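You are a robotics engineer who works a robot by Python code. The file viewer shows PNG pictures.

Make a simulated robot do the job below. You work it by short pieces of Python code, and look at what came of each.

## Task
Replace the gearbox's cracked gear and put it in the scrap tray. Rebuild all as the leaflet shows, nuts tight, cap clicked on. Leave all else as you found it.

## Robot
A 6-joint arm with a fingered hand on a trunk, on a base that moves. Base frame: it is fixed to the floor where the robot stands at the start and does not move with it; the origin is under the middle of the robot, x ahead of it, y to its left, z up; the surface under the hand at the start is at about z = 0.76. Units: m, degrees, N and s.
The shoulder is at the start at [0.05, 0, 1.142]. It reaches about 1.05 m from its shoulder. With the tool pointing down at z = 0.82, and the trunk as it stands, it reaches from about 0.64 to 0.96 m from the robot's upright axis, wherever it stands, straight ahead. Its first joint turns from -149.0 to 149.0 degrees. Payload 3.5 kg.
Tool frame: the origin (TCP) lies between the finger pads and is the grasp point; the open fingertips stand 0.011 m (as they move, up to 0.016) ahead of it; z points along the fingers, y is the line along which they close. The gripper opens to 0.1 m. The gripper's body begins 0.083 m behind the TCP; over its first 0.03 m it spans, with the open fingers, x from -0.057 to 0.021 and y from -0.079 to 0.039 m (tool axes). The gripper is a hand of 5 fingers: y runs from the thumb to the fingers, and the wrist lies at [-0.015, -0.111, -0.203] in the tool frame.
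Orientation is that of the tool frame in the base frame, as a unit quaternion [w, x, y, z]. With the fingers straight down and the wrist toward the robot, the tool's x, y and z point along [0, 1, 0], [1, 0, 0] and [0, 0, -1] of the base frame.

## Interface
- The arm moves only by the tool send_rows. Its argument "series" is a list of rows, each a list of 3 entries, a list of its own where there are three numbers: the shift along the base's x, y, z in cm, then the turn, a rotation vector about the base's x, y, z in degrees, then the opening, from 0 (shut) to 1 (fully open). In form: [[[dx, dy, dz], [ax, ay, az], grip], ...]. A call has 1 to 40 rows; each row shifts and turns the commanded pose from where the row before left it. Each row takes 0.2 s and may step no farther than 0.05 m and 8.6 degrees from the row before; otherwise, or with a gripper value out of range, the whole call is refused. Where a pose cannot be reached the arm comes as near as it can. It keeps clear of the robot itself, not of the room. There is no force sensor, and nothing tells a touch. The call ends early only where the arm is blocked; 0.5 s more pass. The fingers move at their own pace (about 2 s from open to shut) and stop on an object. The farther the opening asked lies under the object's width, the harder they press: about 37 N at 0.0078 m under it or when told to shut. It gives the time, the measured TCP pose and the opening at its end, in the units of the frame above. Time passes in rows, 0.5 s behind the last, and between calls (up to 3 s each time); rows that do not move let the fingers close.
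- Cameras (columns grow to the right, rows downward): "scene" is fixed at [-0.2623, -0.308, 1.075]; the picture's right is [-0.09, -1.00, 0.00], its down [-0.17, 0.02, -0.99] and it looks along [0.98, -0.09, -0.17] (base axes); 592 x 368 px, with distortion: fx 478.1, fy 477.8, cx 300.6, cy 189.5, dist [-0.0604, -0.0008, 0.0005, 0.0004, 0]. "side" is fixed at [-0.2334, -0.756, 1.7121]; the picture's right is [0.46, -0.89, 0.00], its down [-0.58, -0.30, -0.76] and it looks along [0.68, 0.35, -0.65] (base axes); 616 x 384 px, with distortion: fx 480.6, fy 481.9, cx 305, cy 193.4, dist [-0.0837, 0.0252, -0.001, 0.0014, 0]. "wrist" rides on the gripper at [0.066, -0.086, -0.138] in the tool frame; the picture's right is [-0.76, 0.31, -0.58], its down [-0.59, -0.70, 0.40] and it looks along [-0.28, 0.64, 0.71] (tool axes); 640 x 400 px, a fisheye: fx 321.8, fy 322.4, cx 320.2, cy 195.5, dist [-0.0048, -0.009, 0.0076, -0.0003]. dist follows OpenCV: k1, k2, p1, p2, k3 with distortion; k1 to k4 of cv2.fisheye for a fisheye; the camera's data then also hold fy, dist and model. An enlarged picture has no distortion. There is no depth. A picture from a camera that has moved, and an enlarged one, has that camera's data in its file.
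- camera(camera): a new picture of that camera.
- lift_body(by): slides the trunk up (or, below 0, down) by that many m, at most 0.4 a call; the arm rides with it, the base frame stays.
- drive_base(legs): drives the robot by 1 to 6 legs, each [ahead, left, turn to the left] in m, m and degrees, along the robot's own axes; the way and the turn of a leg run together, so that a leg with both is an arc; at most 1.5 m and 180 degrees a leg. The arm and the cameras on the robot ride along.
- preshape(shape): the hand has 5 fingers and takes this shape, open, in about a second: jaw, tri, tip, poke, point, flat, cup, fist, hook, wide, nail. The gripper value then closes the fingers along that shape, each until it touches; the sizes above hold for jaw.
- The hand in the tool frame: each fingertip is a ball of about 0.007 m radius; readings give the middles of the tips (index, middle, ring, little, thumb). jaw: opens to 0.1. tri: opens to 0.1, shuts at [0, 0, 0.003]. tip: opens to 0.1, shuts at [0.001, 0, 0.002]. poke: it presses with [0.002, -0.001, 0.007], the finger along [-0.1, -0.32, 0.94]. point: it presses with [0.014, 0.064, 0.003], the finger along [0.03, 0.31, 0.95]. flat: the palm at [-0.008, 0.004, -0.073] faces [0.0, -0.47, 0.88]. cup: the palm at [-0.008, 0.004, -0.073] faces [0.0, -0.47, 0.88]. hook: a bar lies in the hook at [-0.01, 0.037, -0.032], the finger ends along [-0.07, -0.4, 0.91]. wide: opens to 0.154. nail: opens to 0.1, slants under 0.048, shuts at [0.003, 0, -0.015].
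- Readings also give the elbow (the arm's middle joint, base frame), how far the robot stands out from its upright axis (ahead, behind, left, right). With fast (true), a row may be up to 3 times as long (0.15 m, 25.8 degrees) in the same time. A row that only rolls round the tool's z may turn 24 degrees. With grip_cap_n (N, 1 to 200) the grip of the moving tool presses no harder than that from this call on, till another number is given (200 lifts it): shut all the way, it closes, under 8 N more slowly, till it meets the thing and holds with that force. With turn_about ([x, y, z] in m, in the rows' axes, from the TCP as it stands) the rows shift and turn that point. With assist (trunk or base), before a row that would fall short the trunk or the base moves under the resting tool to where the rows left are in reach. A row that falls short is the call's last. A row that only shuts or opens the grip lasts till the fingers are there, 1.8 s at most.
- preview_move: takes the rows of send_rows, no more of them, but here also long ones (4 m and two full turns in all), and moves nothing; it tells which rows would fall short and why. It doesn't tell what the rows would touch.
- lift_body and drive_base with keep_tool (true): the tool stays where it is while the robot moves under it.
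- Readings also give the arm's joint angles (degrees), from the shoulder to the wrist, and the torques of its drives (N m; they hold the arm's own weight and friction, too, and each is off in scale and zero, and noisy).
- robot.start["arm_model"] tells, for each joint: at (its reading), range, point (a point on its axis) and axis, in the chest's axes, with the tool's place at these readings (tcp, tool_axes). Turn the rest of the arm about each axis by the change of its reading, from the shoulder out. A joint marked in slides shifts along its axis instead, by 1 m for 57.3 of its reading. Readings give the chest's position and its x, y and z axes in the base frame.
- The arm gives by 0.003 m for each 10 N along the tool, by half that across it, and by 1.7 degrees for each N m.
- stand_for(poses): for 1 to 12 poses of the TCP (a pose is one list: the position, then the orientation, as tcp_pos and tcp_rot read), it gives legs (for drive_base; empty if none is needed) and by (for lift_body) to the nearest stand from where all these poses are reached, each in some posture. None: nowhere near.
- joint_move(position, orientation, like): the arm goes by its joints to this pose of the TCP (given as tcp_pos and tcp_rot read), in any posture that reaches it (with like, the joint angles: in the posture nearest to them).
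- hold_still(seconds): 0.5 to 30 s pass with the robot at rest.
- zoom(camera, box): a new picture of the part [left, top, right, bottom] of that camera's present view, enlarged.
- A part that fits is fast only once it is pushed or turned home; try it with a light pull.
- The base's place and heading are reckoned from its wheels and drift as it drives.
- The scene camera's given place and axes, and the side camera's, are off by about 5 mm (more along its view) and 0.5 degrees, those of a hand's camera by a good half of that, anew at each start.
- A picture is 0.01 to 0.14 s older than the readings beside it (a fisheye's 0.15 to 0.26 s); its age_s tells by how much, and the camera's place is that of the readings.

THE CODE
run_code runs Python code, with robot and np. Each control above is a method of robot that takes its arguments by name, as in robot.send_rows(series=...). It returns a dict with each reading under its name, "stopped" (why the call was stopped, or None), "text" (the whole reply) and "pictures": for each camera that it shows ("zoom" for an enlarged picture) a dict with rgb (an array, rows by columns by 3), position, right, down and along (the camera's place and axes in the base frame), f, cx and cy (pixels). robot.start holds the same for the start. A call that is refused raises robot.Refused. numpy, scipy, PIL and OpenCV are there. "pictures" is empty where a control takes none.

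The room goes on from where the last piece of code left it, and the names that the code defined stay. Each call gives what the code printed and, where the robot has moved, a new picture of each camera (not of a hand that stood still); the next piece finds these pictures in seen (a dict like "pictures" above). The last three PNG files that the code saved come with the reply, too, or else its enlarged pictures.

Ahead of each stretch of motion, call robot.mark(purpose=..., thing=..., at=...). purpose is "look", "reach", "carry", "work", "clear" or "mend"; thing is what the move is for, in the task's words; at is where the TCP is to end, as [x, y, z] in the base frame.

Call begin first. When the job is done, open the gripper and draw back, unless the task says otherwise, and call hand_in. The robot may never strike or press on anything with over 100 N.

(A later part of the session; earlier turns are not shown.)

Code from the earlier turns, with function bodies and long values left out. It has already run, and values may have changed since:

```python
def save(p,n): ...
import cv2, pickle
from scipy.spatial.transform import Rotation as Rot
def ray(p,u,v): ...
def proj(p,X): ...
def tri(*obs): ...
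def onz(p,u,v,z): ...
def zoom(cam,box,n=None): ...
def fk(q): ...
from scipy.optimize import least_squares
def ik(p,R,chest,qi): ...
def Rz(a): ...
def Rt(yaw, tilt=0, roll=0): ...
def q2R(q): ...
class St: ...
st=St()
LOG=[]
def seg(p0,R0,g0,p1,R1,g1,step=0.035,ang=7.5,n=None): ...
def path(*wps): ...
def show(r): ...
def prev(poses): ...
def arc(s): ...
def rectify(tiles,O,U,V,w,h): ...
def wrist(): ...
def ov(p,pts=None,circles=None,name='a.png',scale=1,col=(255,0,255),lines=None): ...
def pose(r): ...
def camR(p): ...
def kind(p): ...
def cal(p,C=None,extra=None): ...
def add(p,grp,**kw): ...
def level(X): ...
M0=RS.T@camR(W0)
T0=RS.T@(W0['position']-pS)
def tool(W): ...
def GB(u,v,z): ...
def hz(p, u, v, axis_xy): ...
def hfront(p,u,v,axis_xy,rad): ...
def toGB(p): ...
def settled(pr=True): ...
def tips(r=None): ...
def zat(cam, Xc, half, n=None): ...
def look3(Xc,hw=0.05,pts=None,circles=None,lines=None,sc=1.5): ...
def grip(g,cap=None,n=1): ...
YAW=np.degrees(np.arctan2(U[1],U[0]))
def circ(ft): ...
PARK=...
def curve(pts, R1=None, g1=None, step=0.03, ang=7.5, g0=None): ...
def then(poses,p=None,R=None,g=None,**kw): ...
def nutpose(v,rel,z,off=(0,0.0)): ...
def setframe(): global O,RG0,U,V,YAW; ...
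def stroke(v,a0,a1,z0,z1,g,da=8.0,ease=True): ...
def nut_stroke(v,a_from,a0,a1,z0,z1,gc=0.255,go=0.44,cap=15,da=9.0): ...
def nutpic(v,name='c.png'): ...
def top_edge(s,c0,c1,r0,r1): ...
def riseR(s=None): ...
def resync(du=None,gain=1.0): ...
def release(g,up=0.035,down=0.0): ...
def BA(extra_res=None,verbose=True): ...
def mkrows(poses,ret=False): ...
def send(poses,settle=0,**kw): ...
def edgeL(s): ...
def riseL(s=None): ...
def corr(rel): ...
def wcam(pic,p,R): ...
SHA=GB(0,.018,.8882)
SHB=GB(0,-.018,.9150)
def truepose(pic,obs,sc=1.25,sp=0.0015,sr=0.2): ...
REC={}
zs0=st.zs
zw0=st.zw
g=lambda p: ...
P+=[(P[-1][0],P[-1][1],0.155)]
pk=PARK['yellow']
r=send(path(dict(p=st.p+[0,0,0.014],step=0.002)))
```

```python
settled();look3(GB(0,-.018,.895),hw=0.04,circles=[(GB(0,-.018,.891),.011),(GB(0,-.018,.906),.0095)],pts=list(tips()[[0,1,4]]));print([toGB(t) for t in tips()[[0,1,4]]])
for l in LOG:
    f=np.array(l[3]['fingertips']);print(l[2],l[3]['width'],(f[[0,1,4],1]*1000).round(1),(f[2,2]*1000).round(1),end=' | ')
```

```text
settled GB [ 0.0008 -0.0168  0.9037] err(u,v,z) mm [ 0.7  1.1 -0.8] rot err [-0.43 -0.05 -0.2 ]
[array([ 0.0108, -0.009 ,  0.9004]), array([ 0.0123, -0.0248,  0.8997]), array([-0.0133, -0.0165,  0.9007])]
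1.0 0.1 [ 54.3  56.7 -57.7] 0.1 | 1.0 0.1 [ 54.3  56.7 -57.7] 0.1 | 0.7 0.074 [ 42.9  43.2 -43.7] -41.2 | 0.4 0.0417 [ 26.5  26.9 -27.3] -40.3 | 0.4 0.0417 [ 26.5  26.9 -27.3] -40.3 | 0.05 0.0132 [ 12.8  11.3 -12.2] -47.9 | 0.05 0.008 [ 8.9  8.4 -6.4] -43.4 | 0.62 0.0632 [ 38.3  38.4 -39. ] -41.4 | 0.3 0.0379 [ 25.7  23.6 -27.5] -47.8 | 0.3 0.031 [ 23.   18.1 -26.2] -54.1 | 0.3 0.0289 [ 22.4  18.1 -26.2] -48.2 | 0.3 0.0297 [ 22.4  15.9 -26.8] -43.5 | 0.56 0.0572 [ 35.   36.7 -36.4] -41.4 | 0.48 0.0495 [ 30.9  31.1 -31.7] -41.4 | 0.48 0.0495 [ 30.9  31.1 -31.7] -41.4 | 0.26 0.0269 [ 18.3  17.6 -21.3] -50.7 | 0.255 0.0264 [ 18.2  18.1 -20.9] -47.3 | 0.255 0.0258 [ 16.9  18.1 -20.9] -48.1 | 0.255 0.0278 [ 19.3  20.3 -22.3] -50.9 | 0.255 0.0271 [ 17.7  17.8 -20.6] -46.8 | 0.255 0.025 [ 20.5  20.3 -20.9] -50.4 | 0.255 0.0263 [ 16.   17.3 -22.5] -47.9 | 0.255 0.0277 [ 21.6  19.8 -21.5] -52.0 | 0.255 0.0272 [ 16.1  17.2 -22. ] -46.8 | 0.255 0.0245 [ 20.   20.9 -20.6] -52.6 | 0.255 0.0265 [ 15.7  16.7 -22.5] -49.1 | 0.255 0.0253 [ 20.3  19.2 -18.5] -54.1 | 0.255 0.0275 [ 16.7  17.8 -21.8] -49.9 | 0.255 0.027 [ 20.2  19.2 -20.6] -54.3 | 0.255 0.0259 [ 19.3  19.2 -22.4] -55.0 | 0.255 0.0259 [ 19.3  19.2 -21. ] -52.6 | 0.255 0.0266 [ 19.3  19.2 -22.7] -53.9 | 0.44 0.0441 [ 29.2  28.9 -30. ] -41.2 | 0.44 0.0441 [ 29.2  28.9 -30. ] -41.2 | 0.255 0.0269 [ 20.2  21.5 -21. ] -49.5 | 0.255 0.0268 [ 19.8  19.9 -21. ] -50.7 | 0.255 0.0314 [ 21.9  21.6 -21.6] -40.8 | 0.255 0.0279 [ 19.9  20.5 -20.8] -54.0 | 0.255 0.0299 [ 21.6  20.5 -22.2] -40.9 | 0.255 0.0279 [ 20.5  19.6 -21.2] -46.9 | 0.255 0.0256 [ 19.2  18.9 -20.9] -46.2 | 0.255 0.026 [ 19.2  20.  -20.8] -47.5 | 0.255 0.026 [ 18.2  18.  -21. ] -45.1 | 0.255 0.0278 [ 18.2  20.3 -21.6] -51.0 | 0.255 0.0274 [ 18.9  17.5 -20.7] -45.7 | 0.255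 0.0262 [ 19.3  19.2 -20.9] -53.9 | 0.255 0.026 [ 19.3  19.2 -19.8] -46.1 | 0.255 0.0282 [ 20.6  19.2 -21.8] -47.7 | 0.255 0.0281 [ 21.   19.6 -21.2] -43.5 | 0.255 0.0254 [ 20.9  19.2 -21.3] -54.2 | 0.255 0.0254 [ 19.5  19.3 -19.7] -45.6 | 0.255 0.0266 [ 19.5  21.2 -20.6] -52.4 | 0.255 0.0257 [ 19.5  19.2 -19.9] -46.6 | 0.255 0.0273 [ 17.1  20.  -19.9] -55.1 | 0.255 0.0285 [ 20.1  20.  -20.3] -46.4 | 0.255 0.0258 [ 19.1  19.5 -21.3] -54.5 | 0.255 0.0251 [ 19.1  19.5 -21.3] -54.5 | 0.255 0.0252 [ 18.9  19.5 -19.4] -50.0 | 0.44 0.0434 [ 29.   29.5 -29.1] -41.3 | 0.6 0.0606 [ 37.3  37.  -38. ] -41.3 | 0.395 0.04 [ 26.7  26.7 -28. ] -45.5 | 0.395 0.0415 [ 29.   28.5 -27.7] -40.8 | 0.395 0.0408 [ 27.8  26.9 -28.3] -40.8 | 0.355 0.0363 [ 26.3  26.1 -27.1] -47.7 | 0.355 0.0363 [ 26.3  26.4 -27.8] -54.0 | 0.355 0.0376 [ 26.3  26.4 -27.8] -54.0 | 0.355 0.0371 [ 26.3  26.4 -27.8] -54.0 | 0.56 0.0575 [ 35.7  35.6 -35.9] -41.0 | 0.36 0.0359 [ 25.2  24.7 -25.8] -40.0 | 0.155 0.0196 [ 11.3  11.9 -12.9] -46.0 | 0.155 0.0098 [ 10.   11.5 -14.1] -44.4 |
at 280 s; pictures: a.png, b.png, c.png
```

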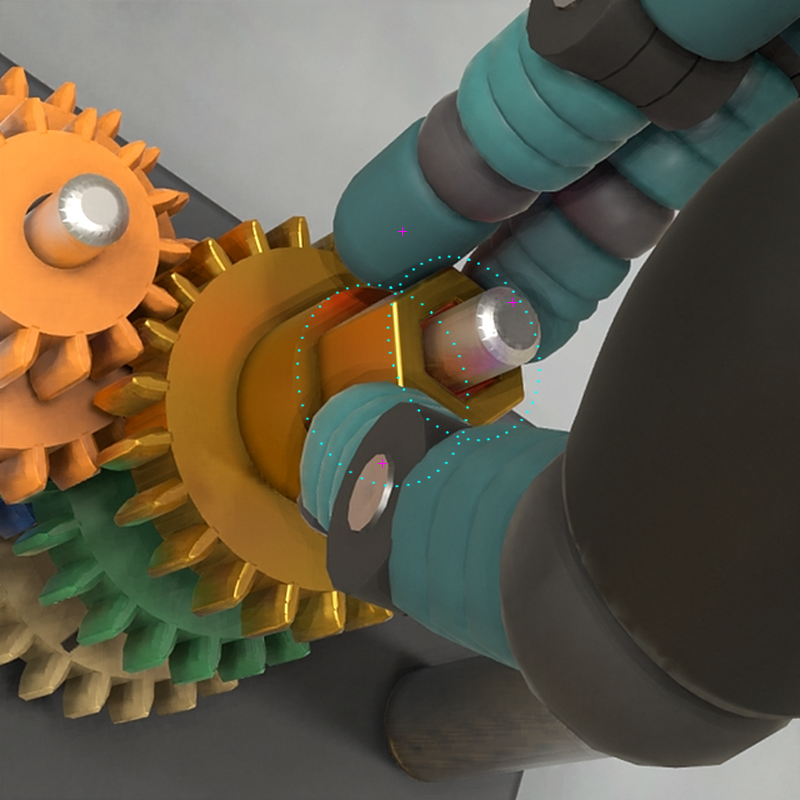

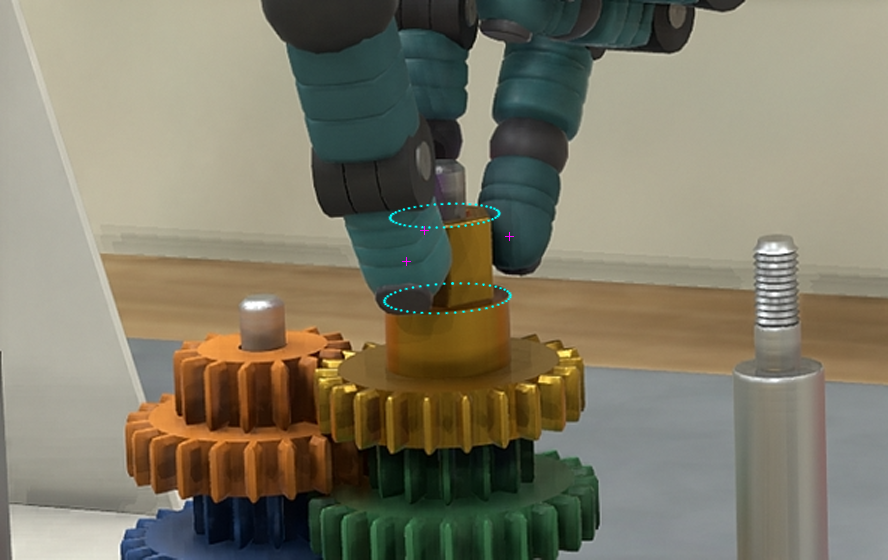

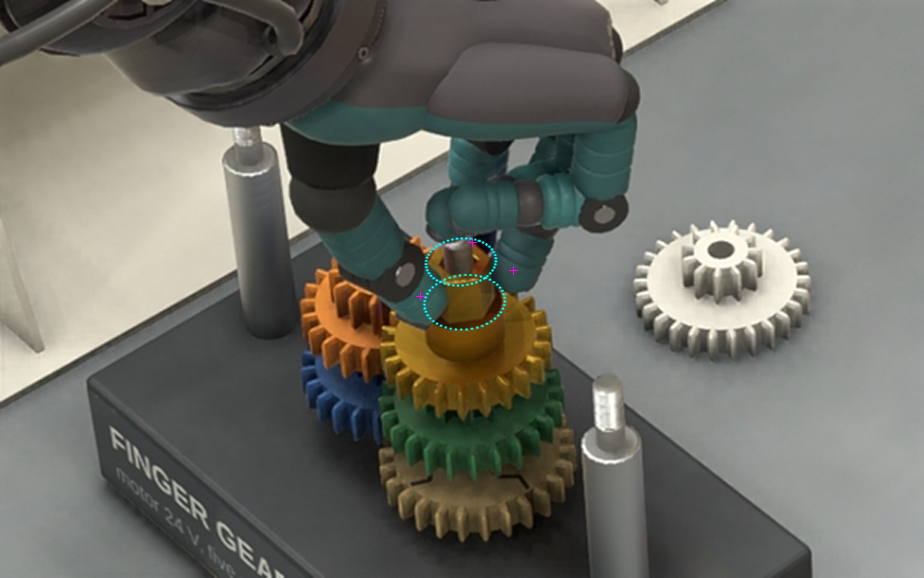

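```python
robot.mark(purpose="mend",thing="yellow gear",at=list(st.p+[0,0,0.008]))
r=grip(0.10,cap=10,n=3);print(circ(r['fingertips']))
r=send(path(dict(p=st.p+[0,0,0.008],step=0.002)));print(r['fingertips'],circ(r['fingertips']))
zoom('scene',[160,190,258,251],'a.png');None
```

```text
t 281.3 tcp [ 0.4937 -0.2447  0.9042] err mm [ 1.5  0.8 -0.3] rot err [-0.37 -0.26 -0.35] w 0.0093 stopped None
   q [23.2, 86.3, 0.0, 4.5, 2.8, -49.1, -4.9] tq [-0.03, 16.37, -0.6, -1.98, -0.16, 0.78, -0.02]
   tips [[0.0079, 0.01, 0.0033], [-0.0079, 0.0115, 0.0041], [-0.0225, -0.0179, -0.0441], [-0.0317, -0.0177, -0.0514], [0.0003, -0.0141, 0.003]]
(array([-0.0011, -0.0004]), np.float64(0.01374495301903401))
t 282.6 tcp [ 0.494  -0.2454  0.9099] err mm [ 1.8  0.1 -2.6] rot err [-0.37 -0.26 -0.35] w 0.0092 stopped None
   q [23.1, 87.0, 0.0, 4.5, 2.6, -49.8, -4.7] tq [-0.96, 15.49, -0.7, -0.75, 0.02, 0.89, 0.07]
[[0.0091, 0.0104, 0.003], [-0.0081, 0.0117, 0.0027], [-0.0225, -0.0179, -0.0441], [-0.0317, -0.0177, -0.0514], [0.0003, -0.0141, 0.003]] (array([-0.0003, -0.    ]), np.float64(0.014074126243000333))
at 283 s; pictures: scene, wrist, side, a.png
```

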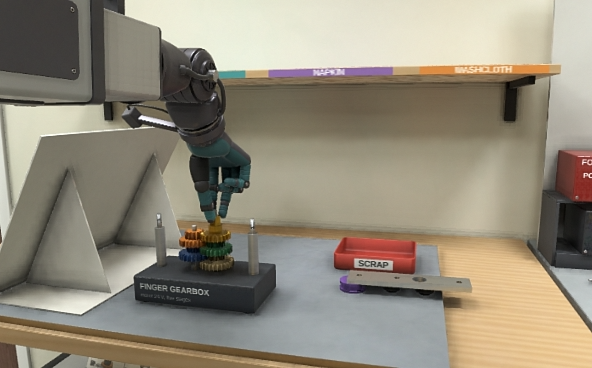

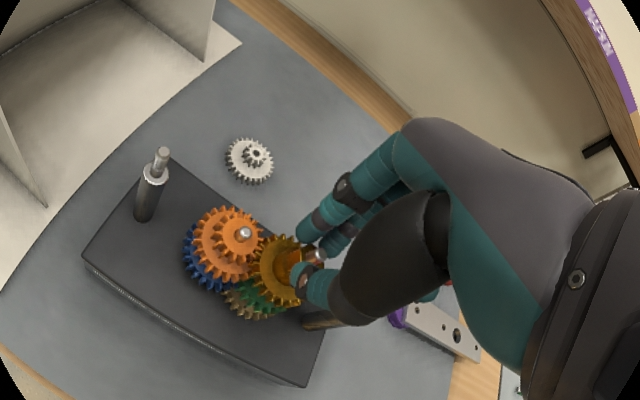

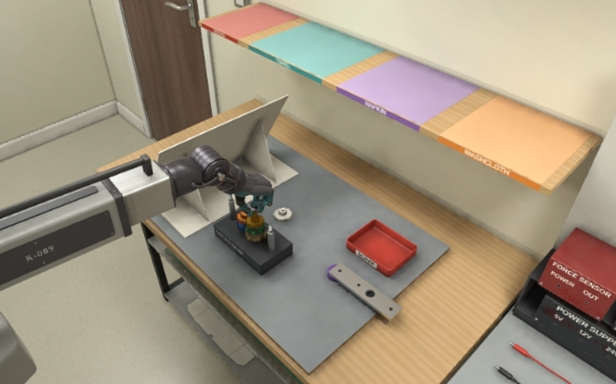

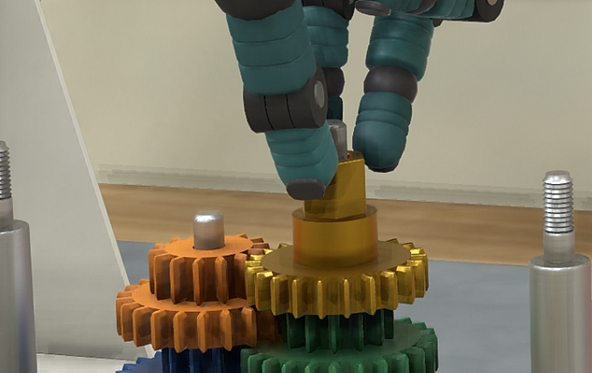

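```python
robot.mark(purpose="mend",thing="yellow gear",at=list(GB(0,-0.018,0.879)))
P=[(st.p,st.R,0.58)]+seg(st.p,st.R,0.58,GB(-0.0007,-0.0186,0.8795),Rt(YAW,tilt=1.0),0.58,step=0.008)
r=send(P,grip_cap_n=15)
r=grip(0.39,cap=15);print(circ(r['fingertips']))
r=robot.hold_still(seconds=0.7);st.r=r;show(r);print(r['fingertips'],circ(r['fingertips']))
settled();look3(GB(0,-.018,.878),hw=0.05,circles=[(GB(0,-.018,.8787),.0235)],pts=list(tips()[[0,1,4]]));print([toGB(t) for t in tips()[[0,1,4]]])
```

```text
t 285.0 tcp [ 0.4929 -0.2453  0.8795] err mm [1.6 0.5 0. ] rot err [-0.03  0.26 -0.26] w 0.0598 stopped None
   q [23.3, 83.7, 0.0, 4.5, 3.2, -46.0, -5.3] tq [-0.36, 16.45, -0.66, -2.79, 0.15, 1.05, 0.02]
t 286.3 tcp [ 0.4933 -0.2449  0.8792] err mm [ 2.   0.9 -0.3] rot err [-0.03  0.26 -0.26] w 0.0391 stopped None
   q [23.3, 83.6, 0.0, 4.5, 3.2, -46.0, -5.3] tq [-0.53, 15.68, -0.8, -3.38, -0.07, 0.55, 0.02]
   tips [[0.0089, 0.0257, 0.0038], [-0.0091, 0.0272, 0.004], [-0.0241, -0.0166, -0.0434], [-0.0334, -0.0164, -0.0486], [-0.0001, -0.0288, 0.003]]
(array([-0.0023, -0.0004]), np.float64(0.028451482692325454))
t 287.0 tcp [ 0.493  -0.2469  0.8774] err mm [ 1.7 -1.1 -2.1] rot err [-0.03  0.26 -0.26] w 0.0325 stopped None
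   q [23.3, 83.6, 0.0, 4.5, 3.1, -46.0, -5.3] tq [-1.92, 15.79, -0.63, -3.33, 0.32, 0.76, 0.12]
[[0.0095, 0.0201, 0.0044], [-0.0085, 0.024, 0.0048], [-0.0221, -0.0189, -0.0505], [-0.0314, -0.0172, -0.0567], [-0.0007, -0.025, 0.0034]] (array([-0.0044, -0.0005]), np.float64(0.024809483057790318))
settled GB [ 0.0007 -0.0191  0.88  ] err(u,v,z) mm [ 1.5 -0.5  0.5] rot err [-0.19  0.33 -0.21]
[array([ 0.0209, -0.0097,  0.8758]), array([ 0.0248, -0.0277,  0.8755]), array([-0.0242, -0.0197,  0.8762])]
at 287 s; pictures: scene, wrist, side, a.png, b.png, c.png
```

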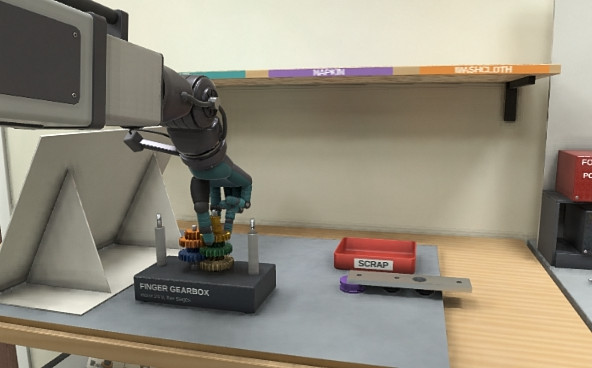

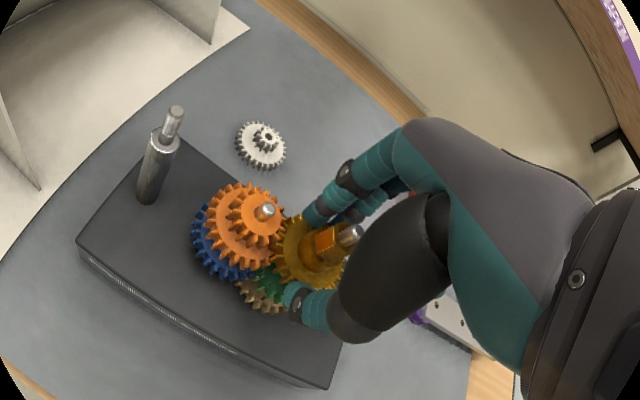

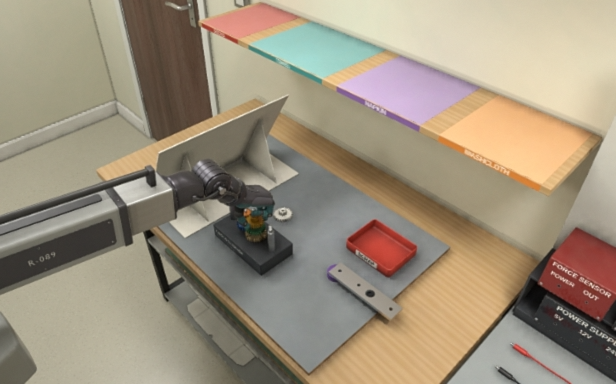

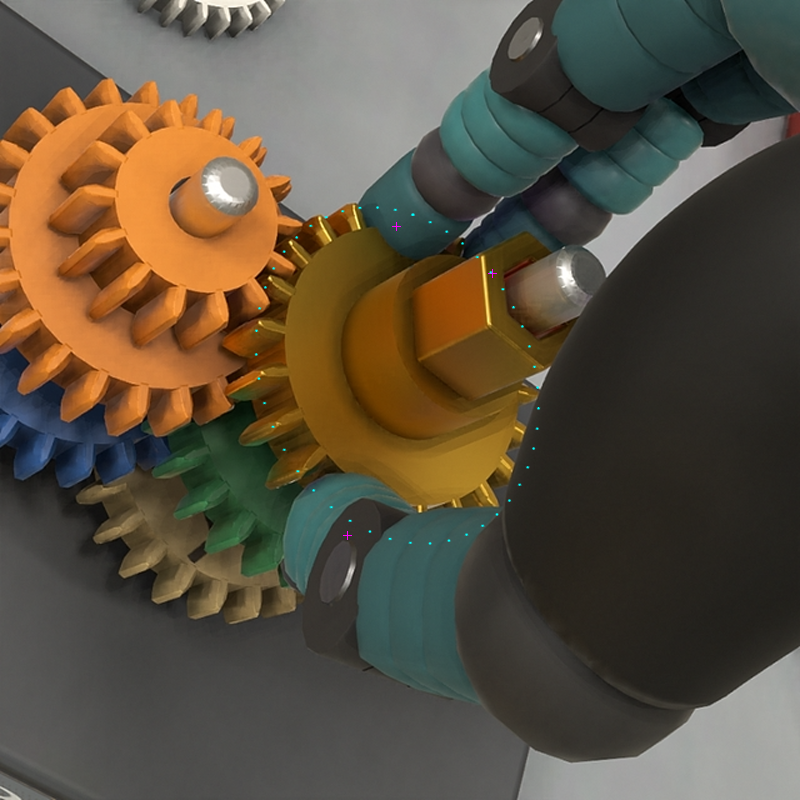

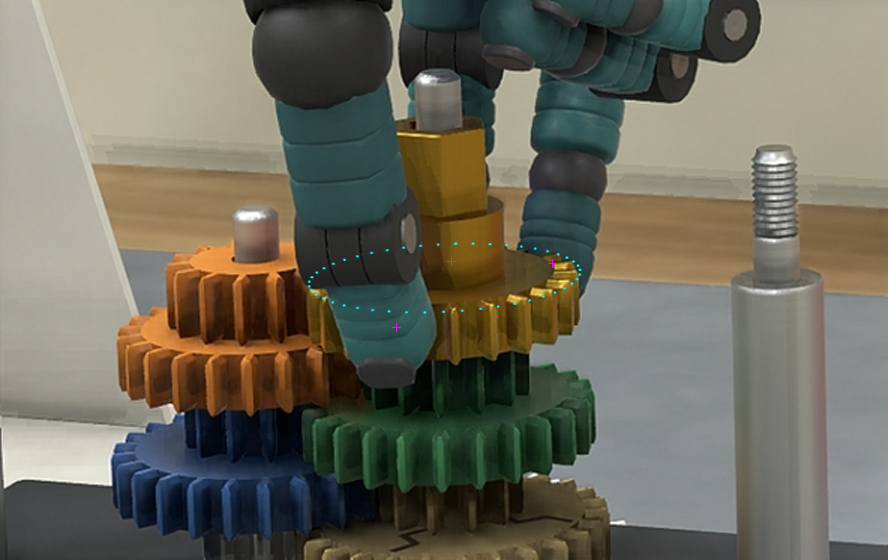

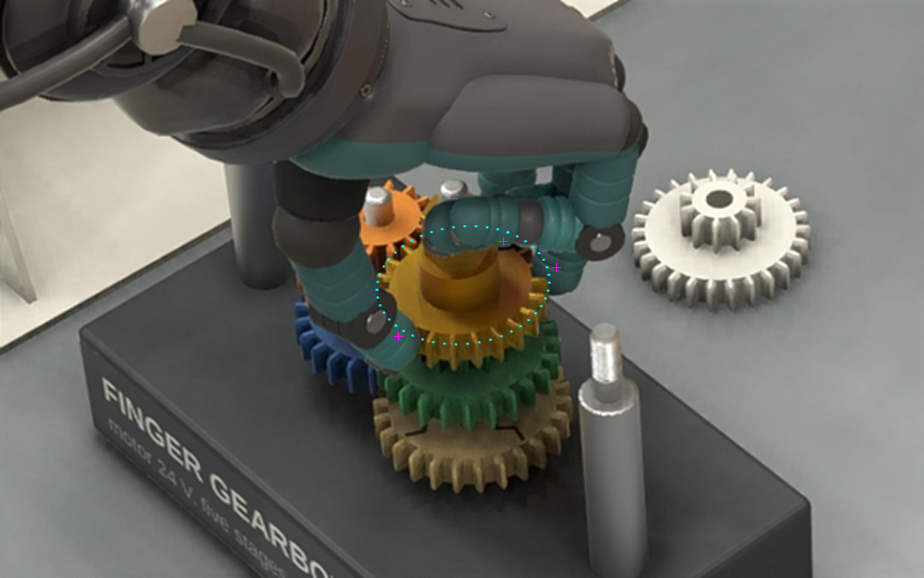

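```python
robot.mark(purpose="carry",thing="yellow gear",at=list(GB(pk[0],pk[1],0.785)))
r=send([(st.p,st.R,0.30)]+seg(st.p,st.R,0.30,st.p+[0,0,0.013],st.R,0.30,step=0.002),grip_cap_n=7);print(r['fingertips'],circ(r['fingertips']))
settled();look3(GB(0,-.018,.888),hw=0.05,circles=[(GB(0,-.018,.8917),.0235)],pts=list(tips()[[0,1,4]]));print([toGB(t) for t in tips()[[0,1,4]]])
```

```text
t 289.2 tcp [ 0.493  -0.2455  0.8918] err mm [ 1.7  0.3 -0.7] rot err [-0.03  0.26 -0.26] w 0.0252 stopped None
   q [23.3, 85.0, 0.0, 4.4, 3.1, -47.3, -5.1] tq [-0.66, 17.1, -0.75, -1.93, 0.1, 0.97, 0.05]
[[0.0091, 0.0206, 0.0049], [-0.0092, 0.0225, 0.0039], [-0.0236, -0.0175, -0.0438], [-0.0334, -0.0155, -0.0498], [-0.0006, -0.0227, 0.0033]] (array([-0.0022,  0.0004]), np.float64(0.02316359535450311))
settled GB [ 0.0005 -0.0178  0.8916] err(u,v,z) mm [ 1.2  0.7 -0.9] rot err [-0.02  0.27 -0.12]
[array([ 0.0212, -0.0088,  0.8869]), array([ 0.023 , -0.0271,  0.888 ]), array([-0.0222, -0.0184,  0.888 ])]
at 289 s; pictures: scene, wrist, side, a.png, b.png, c.png
```

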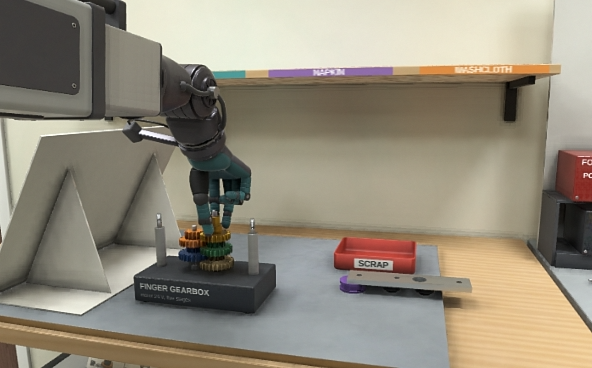

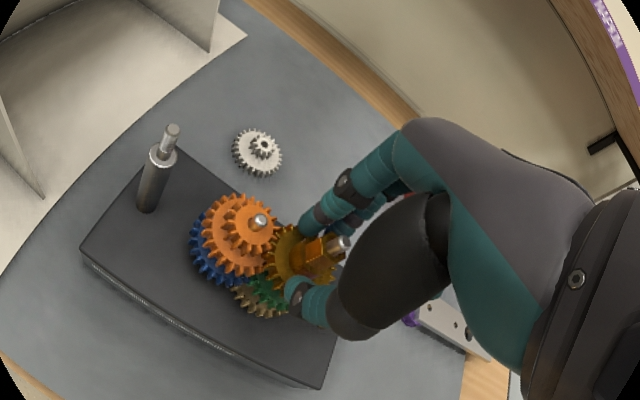

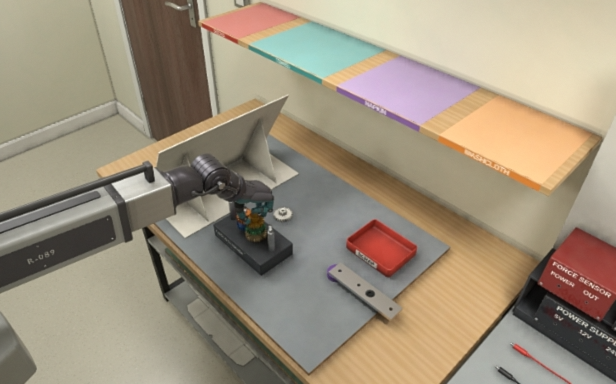

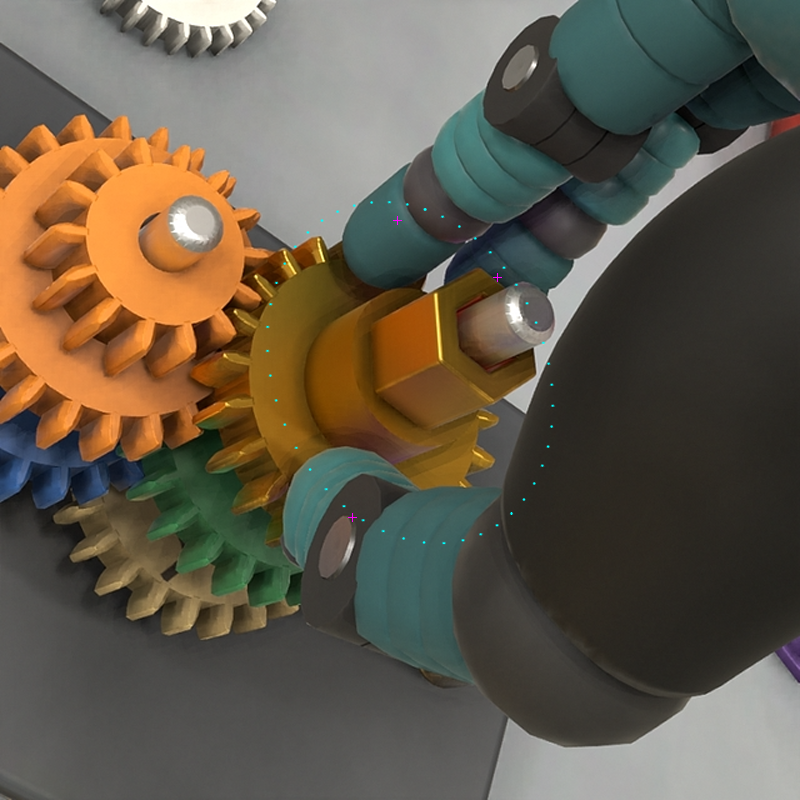

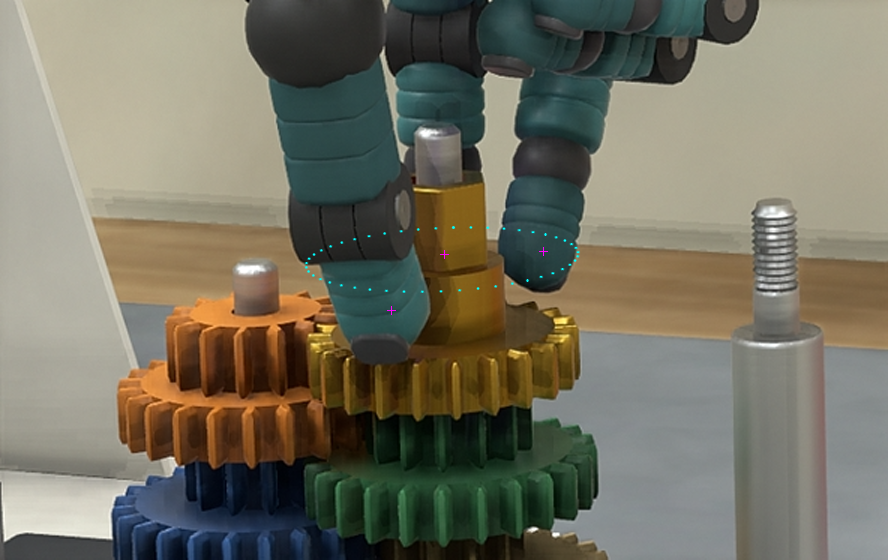

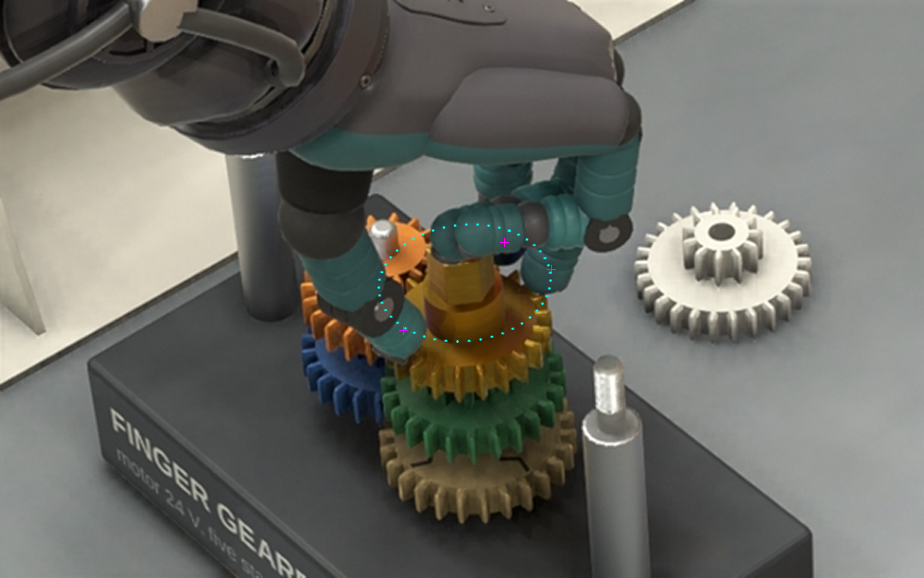

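```python
robot.mark(purpose="mend",thing="yellow gear",at=list(GB(0,-0.018,0.872)))
P=[(st.p,st.R,0.56)]+seg(st.p,st.R,0.56,GB(-0.0014,-0.0186,0.8725),st.R,0.56,step=0.007)
r=send(P,grip_cap_n=4)
r=grip(0.38,cap=4);print(circ(r['fingertips']))
r=robot.hold_still(seconds=0.7);st.r=r;show(r);print(r['fingertips'],circ(r['fingertips']))
settled();look3(GB(0,-.018,.875),hw=0.05,circles=[(GB(0,-.018,.8787),.0235)],pts=list(tips()[[0,1,4]]));print([toGB(t) for t in tips()[[0,1,4]]])
```

```text
t 291.1 tcp [ 0.4924 -0.2446  0.8717] err mm [ 1.8  1.  -0.8] rot err [-0.03  0.26 -0.26] w 0.055 stopped None
   q [23.3, 82.9, 0.0, 4.5, 3.2, -45.2, -5.3] tq [-0.56, 16.71, -0.65, -3.24, 0.06, 1.01, 0.05]
t 292.6 tcp [ 0.4925 -0.2445  0.8715] err mm [ 1.9  1.1 -1. ] rot err [-0.03  0.26 -0.26] w 0.0381 stopped None
   q [23.3, 82.9, 0.0, 4.5, 3.1, -45.2, -5.3] tq [-0.23, 16.58, -0.63, -3.77, 0.13, 1.05, 0.0]
   tips [[0.0081, 0.0236, 0.004], [-0.0093, 0.0235, 0.0036], [-0.0237, -0.0183, -0.0475], [-0.0323, -0.0176, -0.0537], [-0.0006, -0.027, 0.0023]]
(array([-0.0005, -0.001 ]), np.float64(0.02602407115310849))
t 293.3 tcp [ 0.4925 -0.2448  0.872 ] err mm [ 1.9  0.8 -0.5] rot err [-0.03  0.26 -0.26] w 0.036 stopped None
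   q [23.3, 82.9, 0.0, 4.5, 3.2, -45.2, -5.3] tq [-1.19, 16.47, -0.71, -3.45, 0.02, 0.82, 0.12]
[[0.0091, 0.0247, 0.0039], [-0.0094, 0.0255, 0.0038], [-0.0226, -0.0184, -0.0456], [-0.0327, -0.0172, -0.0529], [-0.0004, -0.0295, 0.0024]] (array([-0.0013, -0.0014]), np.float64(0.028103980384892358))
settled GB [-0.0003 -0.0176  0.8718] err(u,v,z) mm [ 1.2  1.  -0.7] rot err [-0.08  0.28 -0.25]
[array([ 0.0245, -0.0086,  0.8682]), array([ 0.0253, -0.0271,  0.8684]), array([-0.0297, -0.0179,  0.869 ])]
at 293 s; pictures: scene, wrist, side, a.png, b.png, c.png
```

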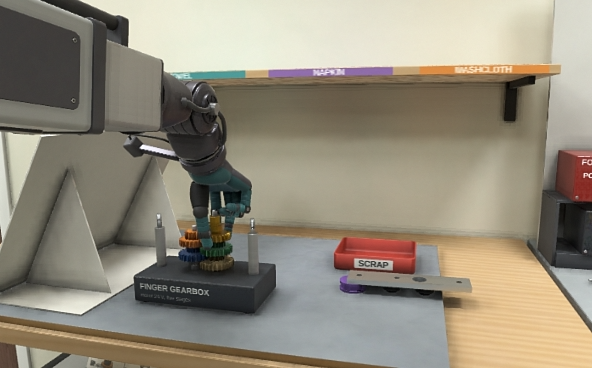

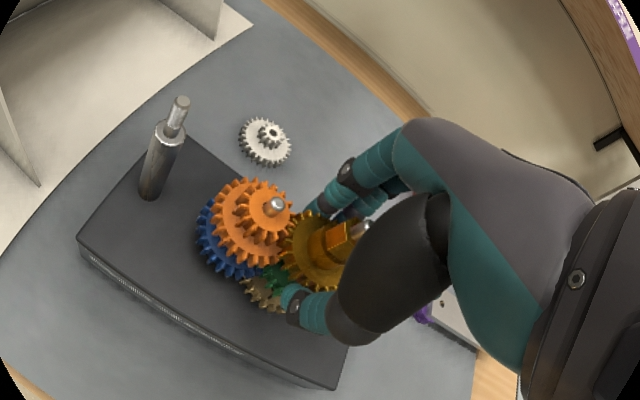

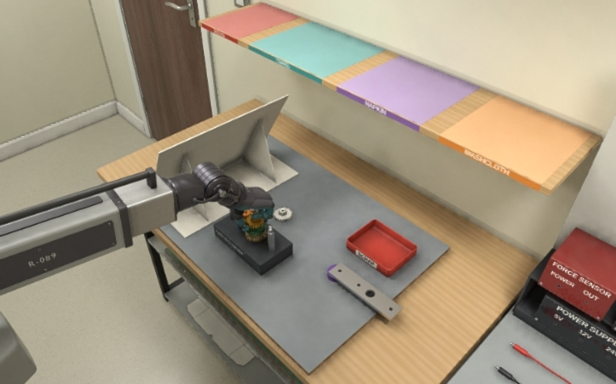

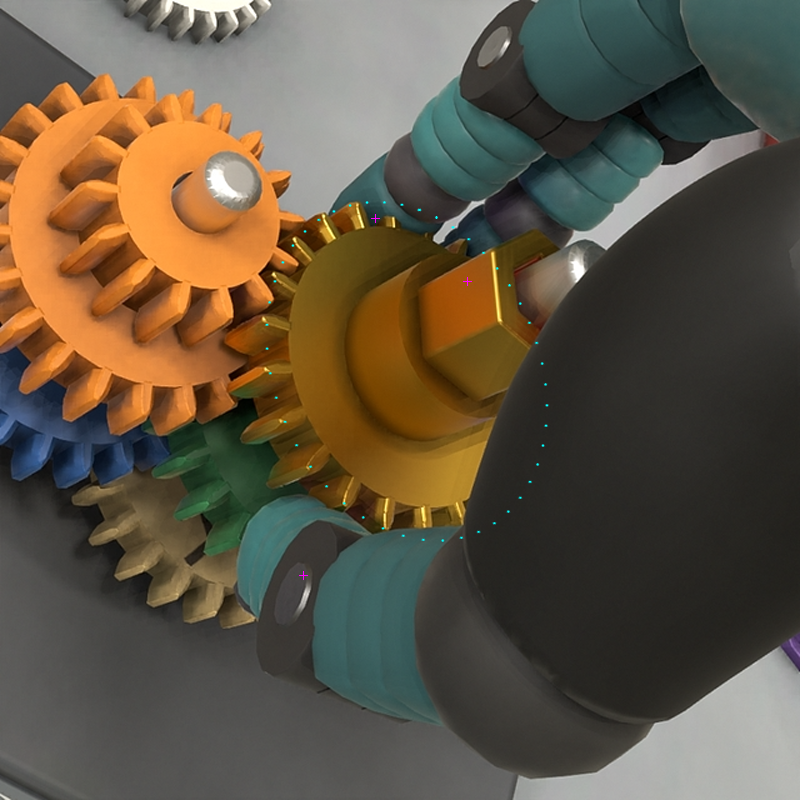

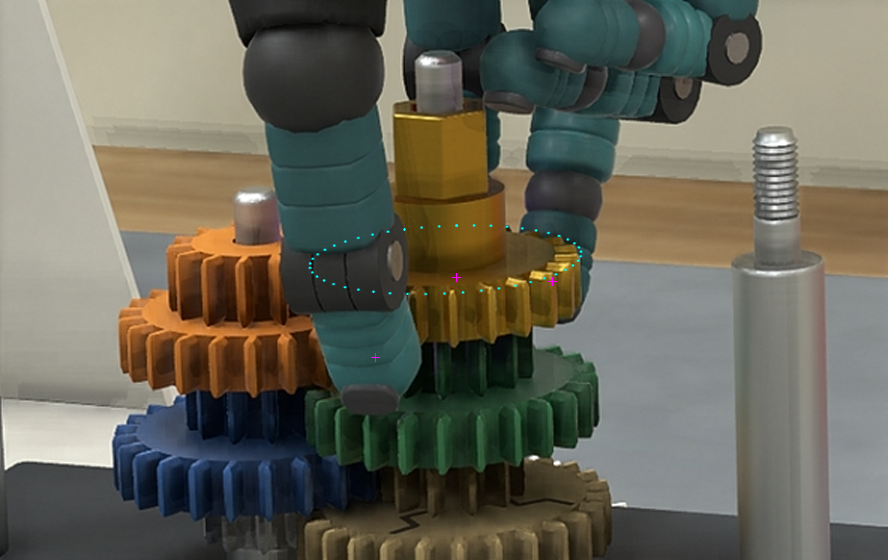

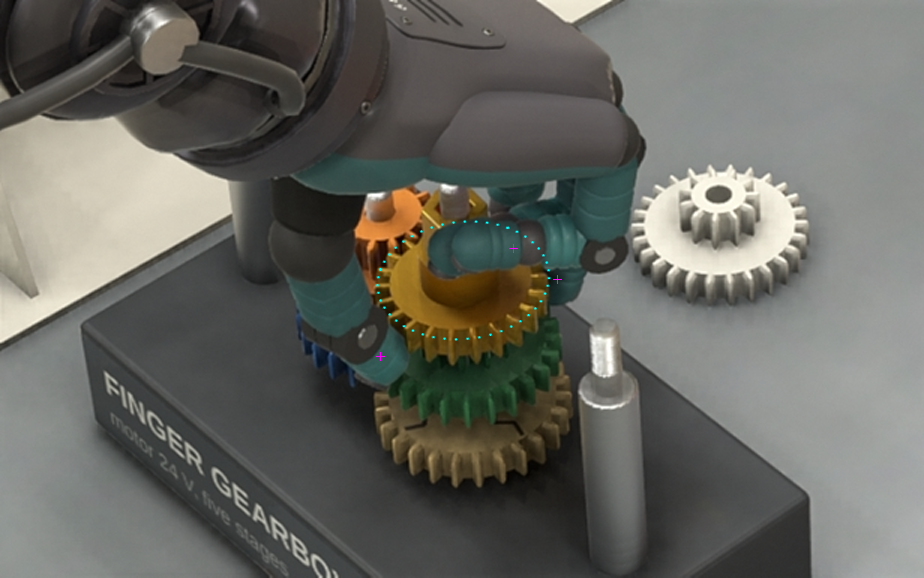

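```python
r=send(path(dict(p=st.p+[0,0,0.016],step=0.004)));print(r['fingertips'],circ(r['fingertips']))
settled();look3(GB(0,-.018,.888),hw=0.05,circles=[(GB(0,-.018,.8947),.0235)],pts=list(tips()[[0,1,4]]));print([toGB(t) for t in tips()[[0,1,4]]])
```

```text
t 294.6 tcp [ 0.4932 -0.2447  0.8873] err mm [ 2.6  0.9 -1.2] rot err [-0.03  0.26 -0.26] w 0.0324 stopped None
   q [23.2, 84.6, 0.0, 4.4, 3.0, -46.9, -5.0] tq [-0.75, 16.0, -0.61, -2.02, 0.07, 0.98, 0.03]
[[0.0084, 0.0231, 0.0047], [-0.0078, 0.0224, 0.0041], [-0.023, -0.0182, -0.0438], [-0.0337, -0.0154, -0.05], [0.0, -0.0263, 0.0035]] (array([ 0.0013, -0.0011]), np.float64(0.025222979101910466))
settled GB [-0.0012 -0.0165  0.8884] err(u,v,z) mm [ 0.2  2.1 -0.1] rot err [-0.11  0.27 -0.22]
[array([ 0.022 , -0.0082,  0.884 ]), array([ 0.0212, -0.0244,  0.8846]), array([-0.0275, -0.0164,  0.8845])]
at 295 s; pictures: scene, wrist, side, a.png, b.png, c.png
```

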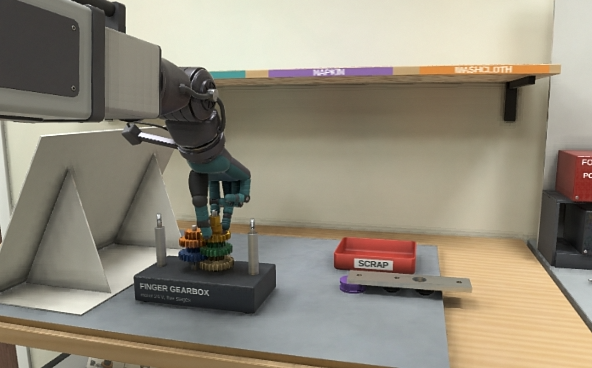

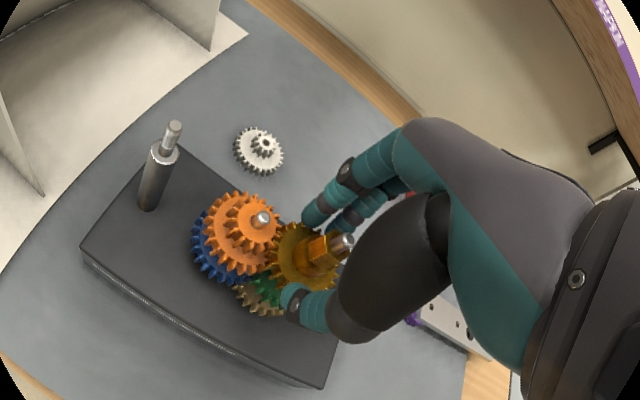

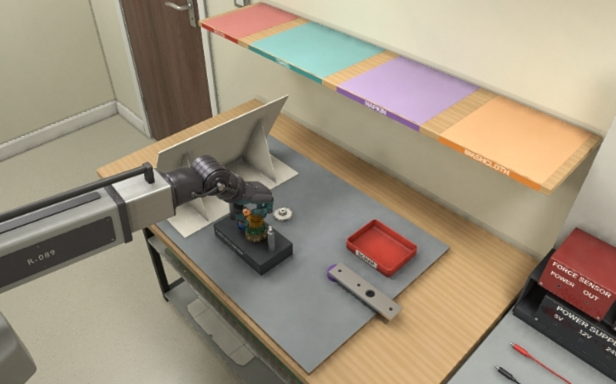

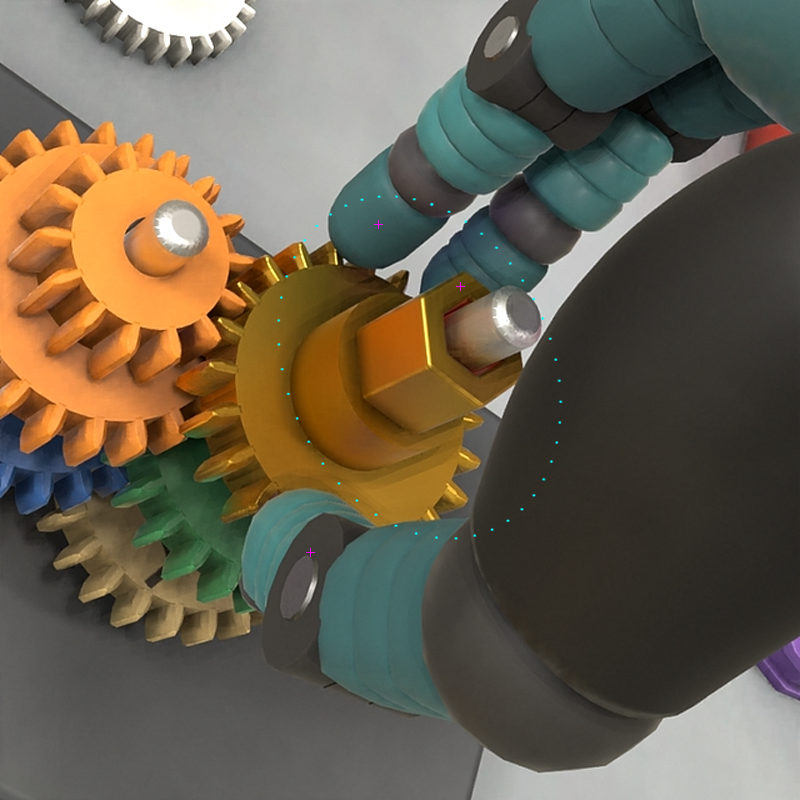

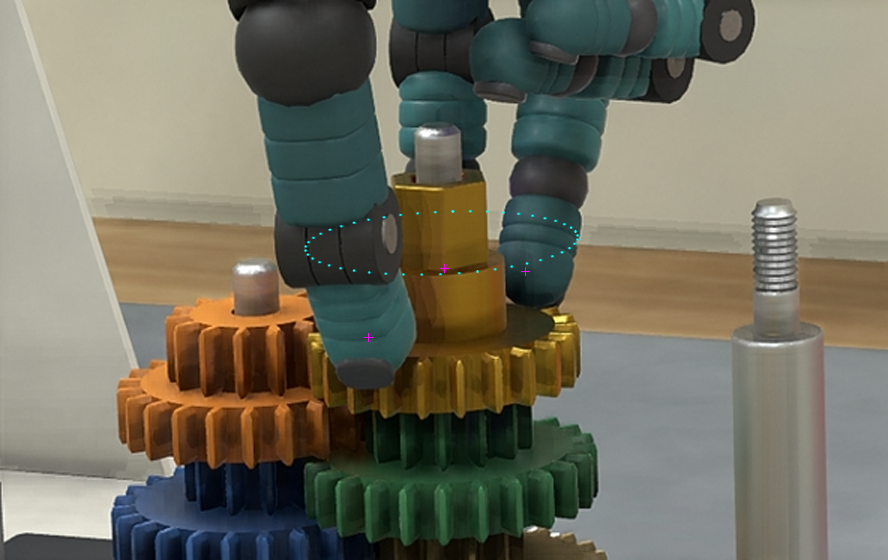

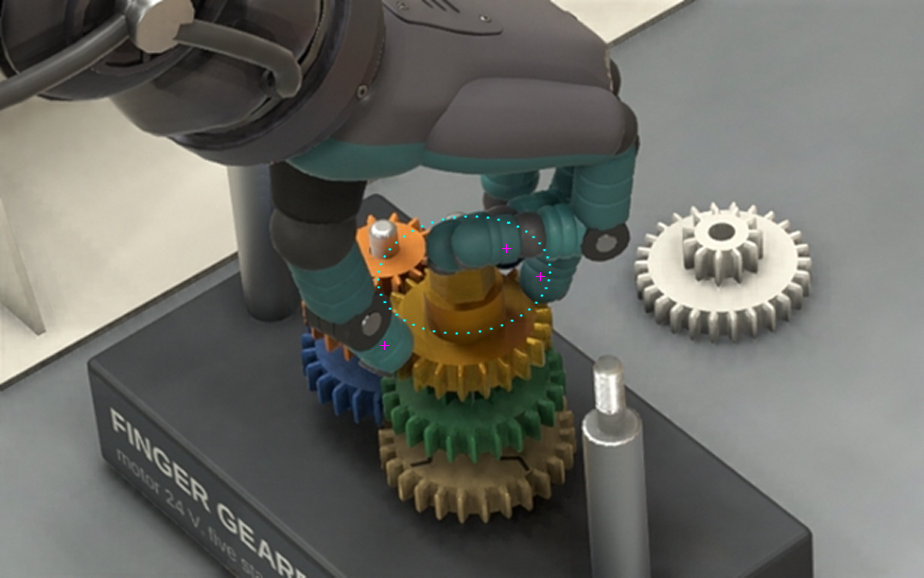

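```python
robot.mark(purpose="mend",thing="yellow gear",at=list(GB(0,-0.018,0.868)))
P=[(st.p,st.R,0.56)]+seg(st.p,st.R,0.56,GB(-0.0007,-0.019,0.8685),st.R,0.56,step=0.007)
r=send(P,grip_cap_n=12)
r=grip(0.31,cap=12);print(circ(r['fingertips']))
r=robot.hold_still(seconds=0.7);st.r=r;show(r);print(r['fingertips'],circ(r['fingertips']))
settled();look3(GB(0,-.018,.875),hw=0.05,circles=[(GB(0,-.018,.8787),.0235)],pts=list(tips()[[0,1,4]]));print([toGB(t) for t in tips()[[0,1,4]]])
```

```text
t 296.4 tcp [ 0.4937 -0.2454  0.8684] err mm [ 2.5  0.8 -0.1] rot err [-0.03  0.26 -0.26] w 0.0559 stopped None
   q [23.3, 82.6, 0.0, 4.6, 3.2, -44.9, -5.4] tq [-0.53, 17.09, -0.65, -3.47, 0.07, 0.98, 0.04]
t 298.0 tcp [ 0.493  -0.2443  0.8681] err mm [ 1.8  1.9 -0.4] rot err [-0.19  0.29 -0.26] w 0.0296 stopped None
   q [23.2, 82.5, 0.0, 4.6, 3.1, -44.8, -5.3] tq [1.55, 16.82, -0.6, -3.39, -0.41, 1.21, 0.02]
   tips [[0.0092, 0.0169, 0.0032], [-0.0093, 0.017, 0.0019], [-0.0231, -0.0187, -0.0497], [-0.0316, -0.0172, -0.0571], [0.0016, -0.0208, 0.0021]]
(array([-0.0001, -0.0008]), np.float64(0.020044250268643645))
t 298.7 tcp [ 0.4938 -0.2454  0.8683] err mm [ 2.6  0.8 -0.2] rot err [-0.25 -0.03 -0.19] w 0.0251 stopped None
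   q [23.2, 82.6, 0.0, 4.5, 3.1, -44.7, -5.3] tq [0.7, 15.56, -0.66, -4.63, -0.33, 0.38, -0.01]
[[0.0101, 0.018, 0.0037], [-0.0083, 0.0167, 0.0038], [-0.0231, -0.0183, -0.0481], [-0.032, -0.0166, -0.054], [0.0011, -0.0243, 0.0038]] (array([ 0.0023, -0.0024]), np.float64(0.02188524961913693))
settled GB [-0.0002 -0.0162  0.8676] err(u,v,z) mm [ 0.4  2.7 -0.9] rot err [-0.23  0.2  -0.19]
[array([ 0.0179, -0.0062,  0.8641]), array([ 0.0165, -0.0246,  0.8641]), array([-0.0245, -0.0151,  0.8634])]
at 299 s; pictures: scene, wrist, side, a.png, b.png, c.png
```

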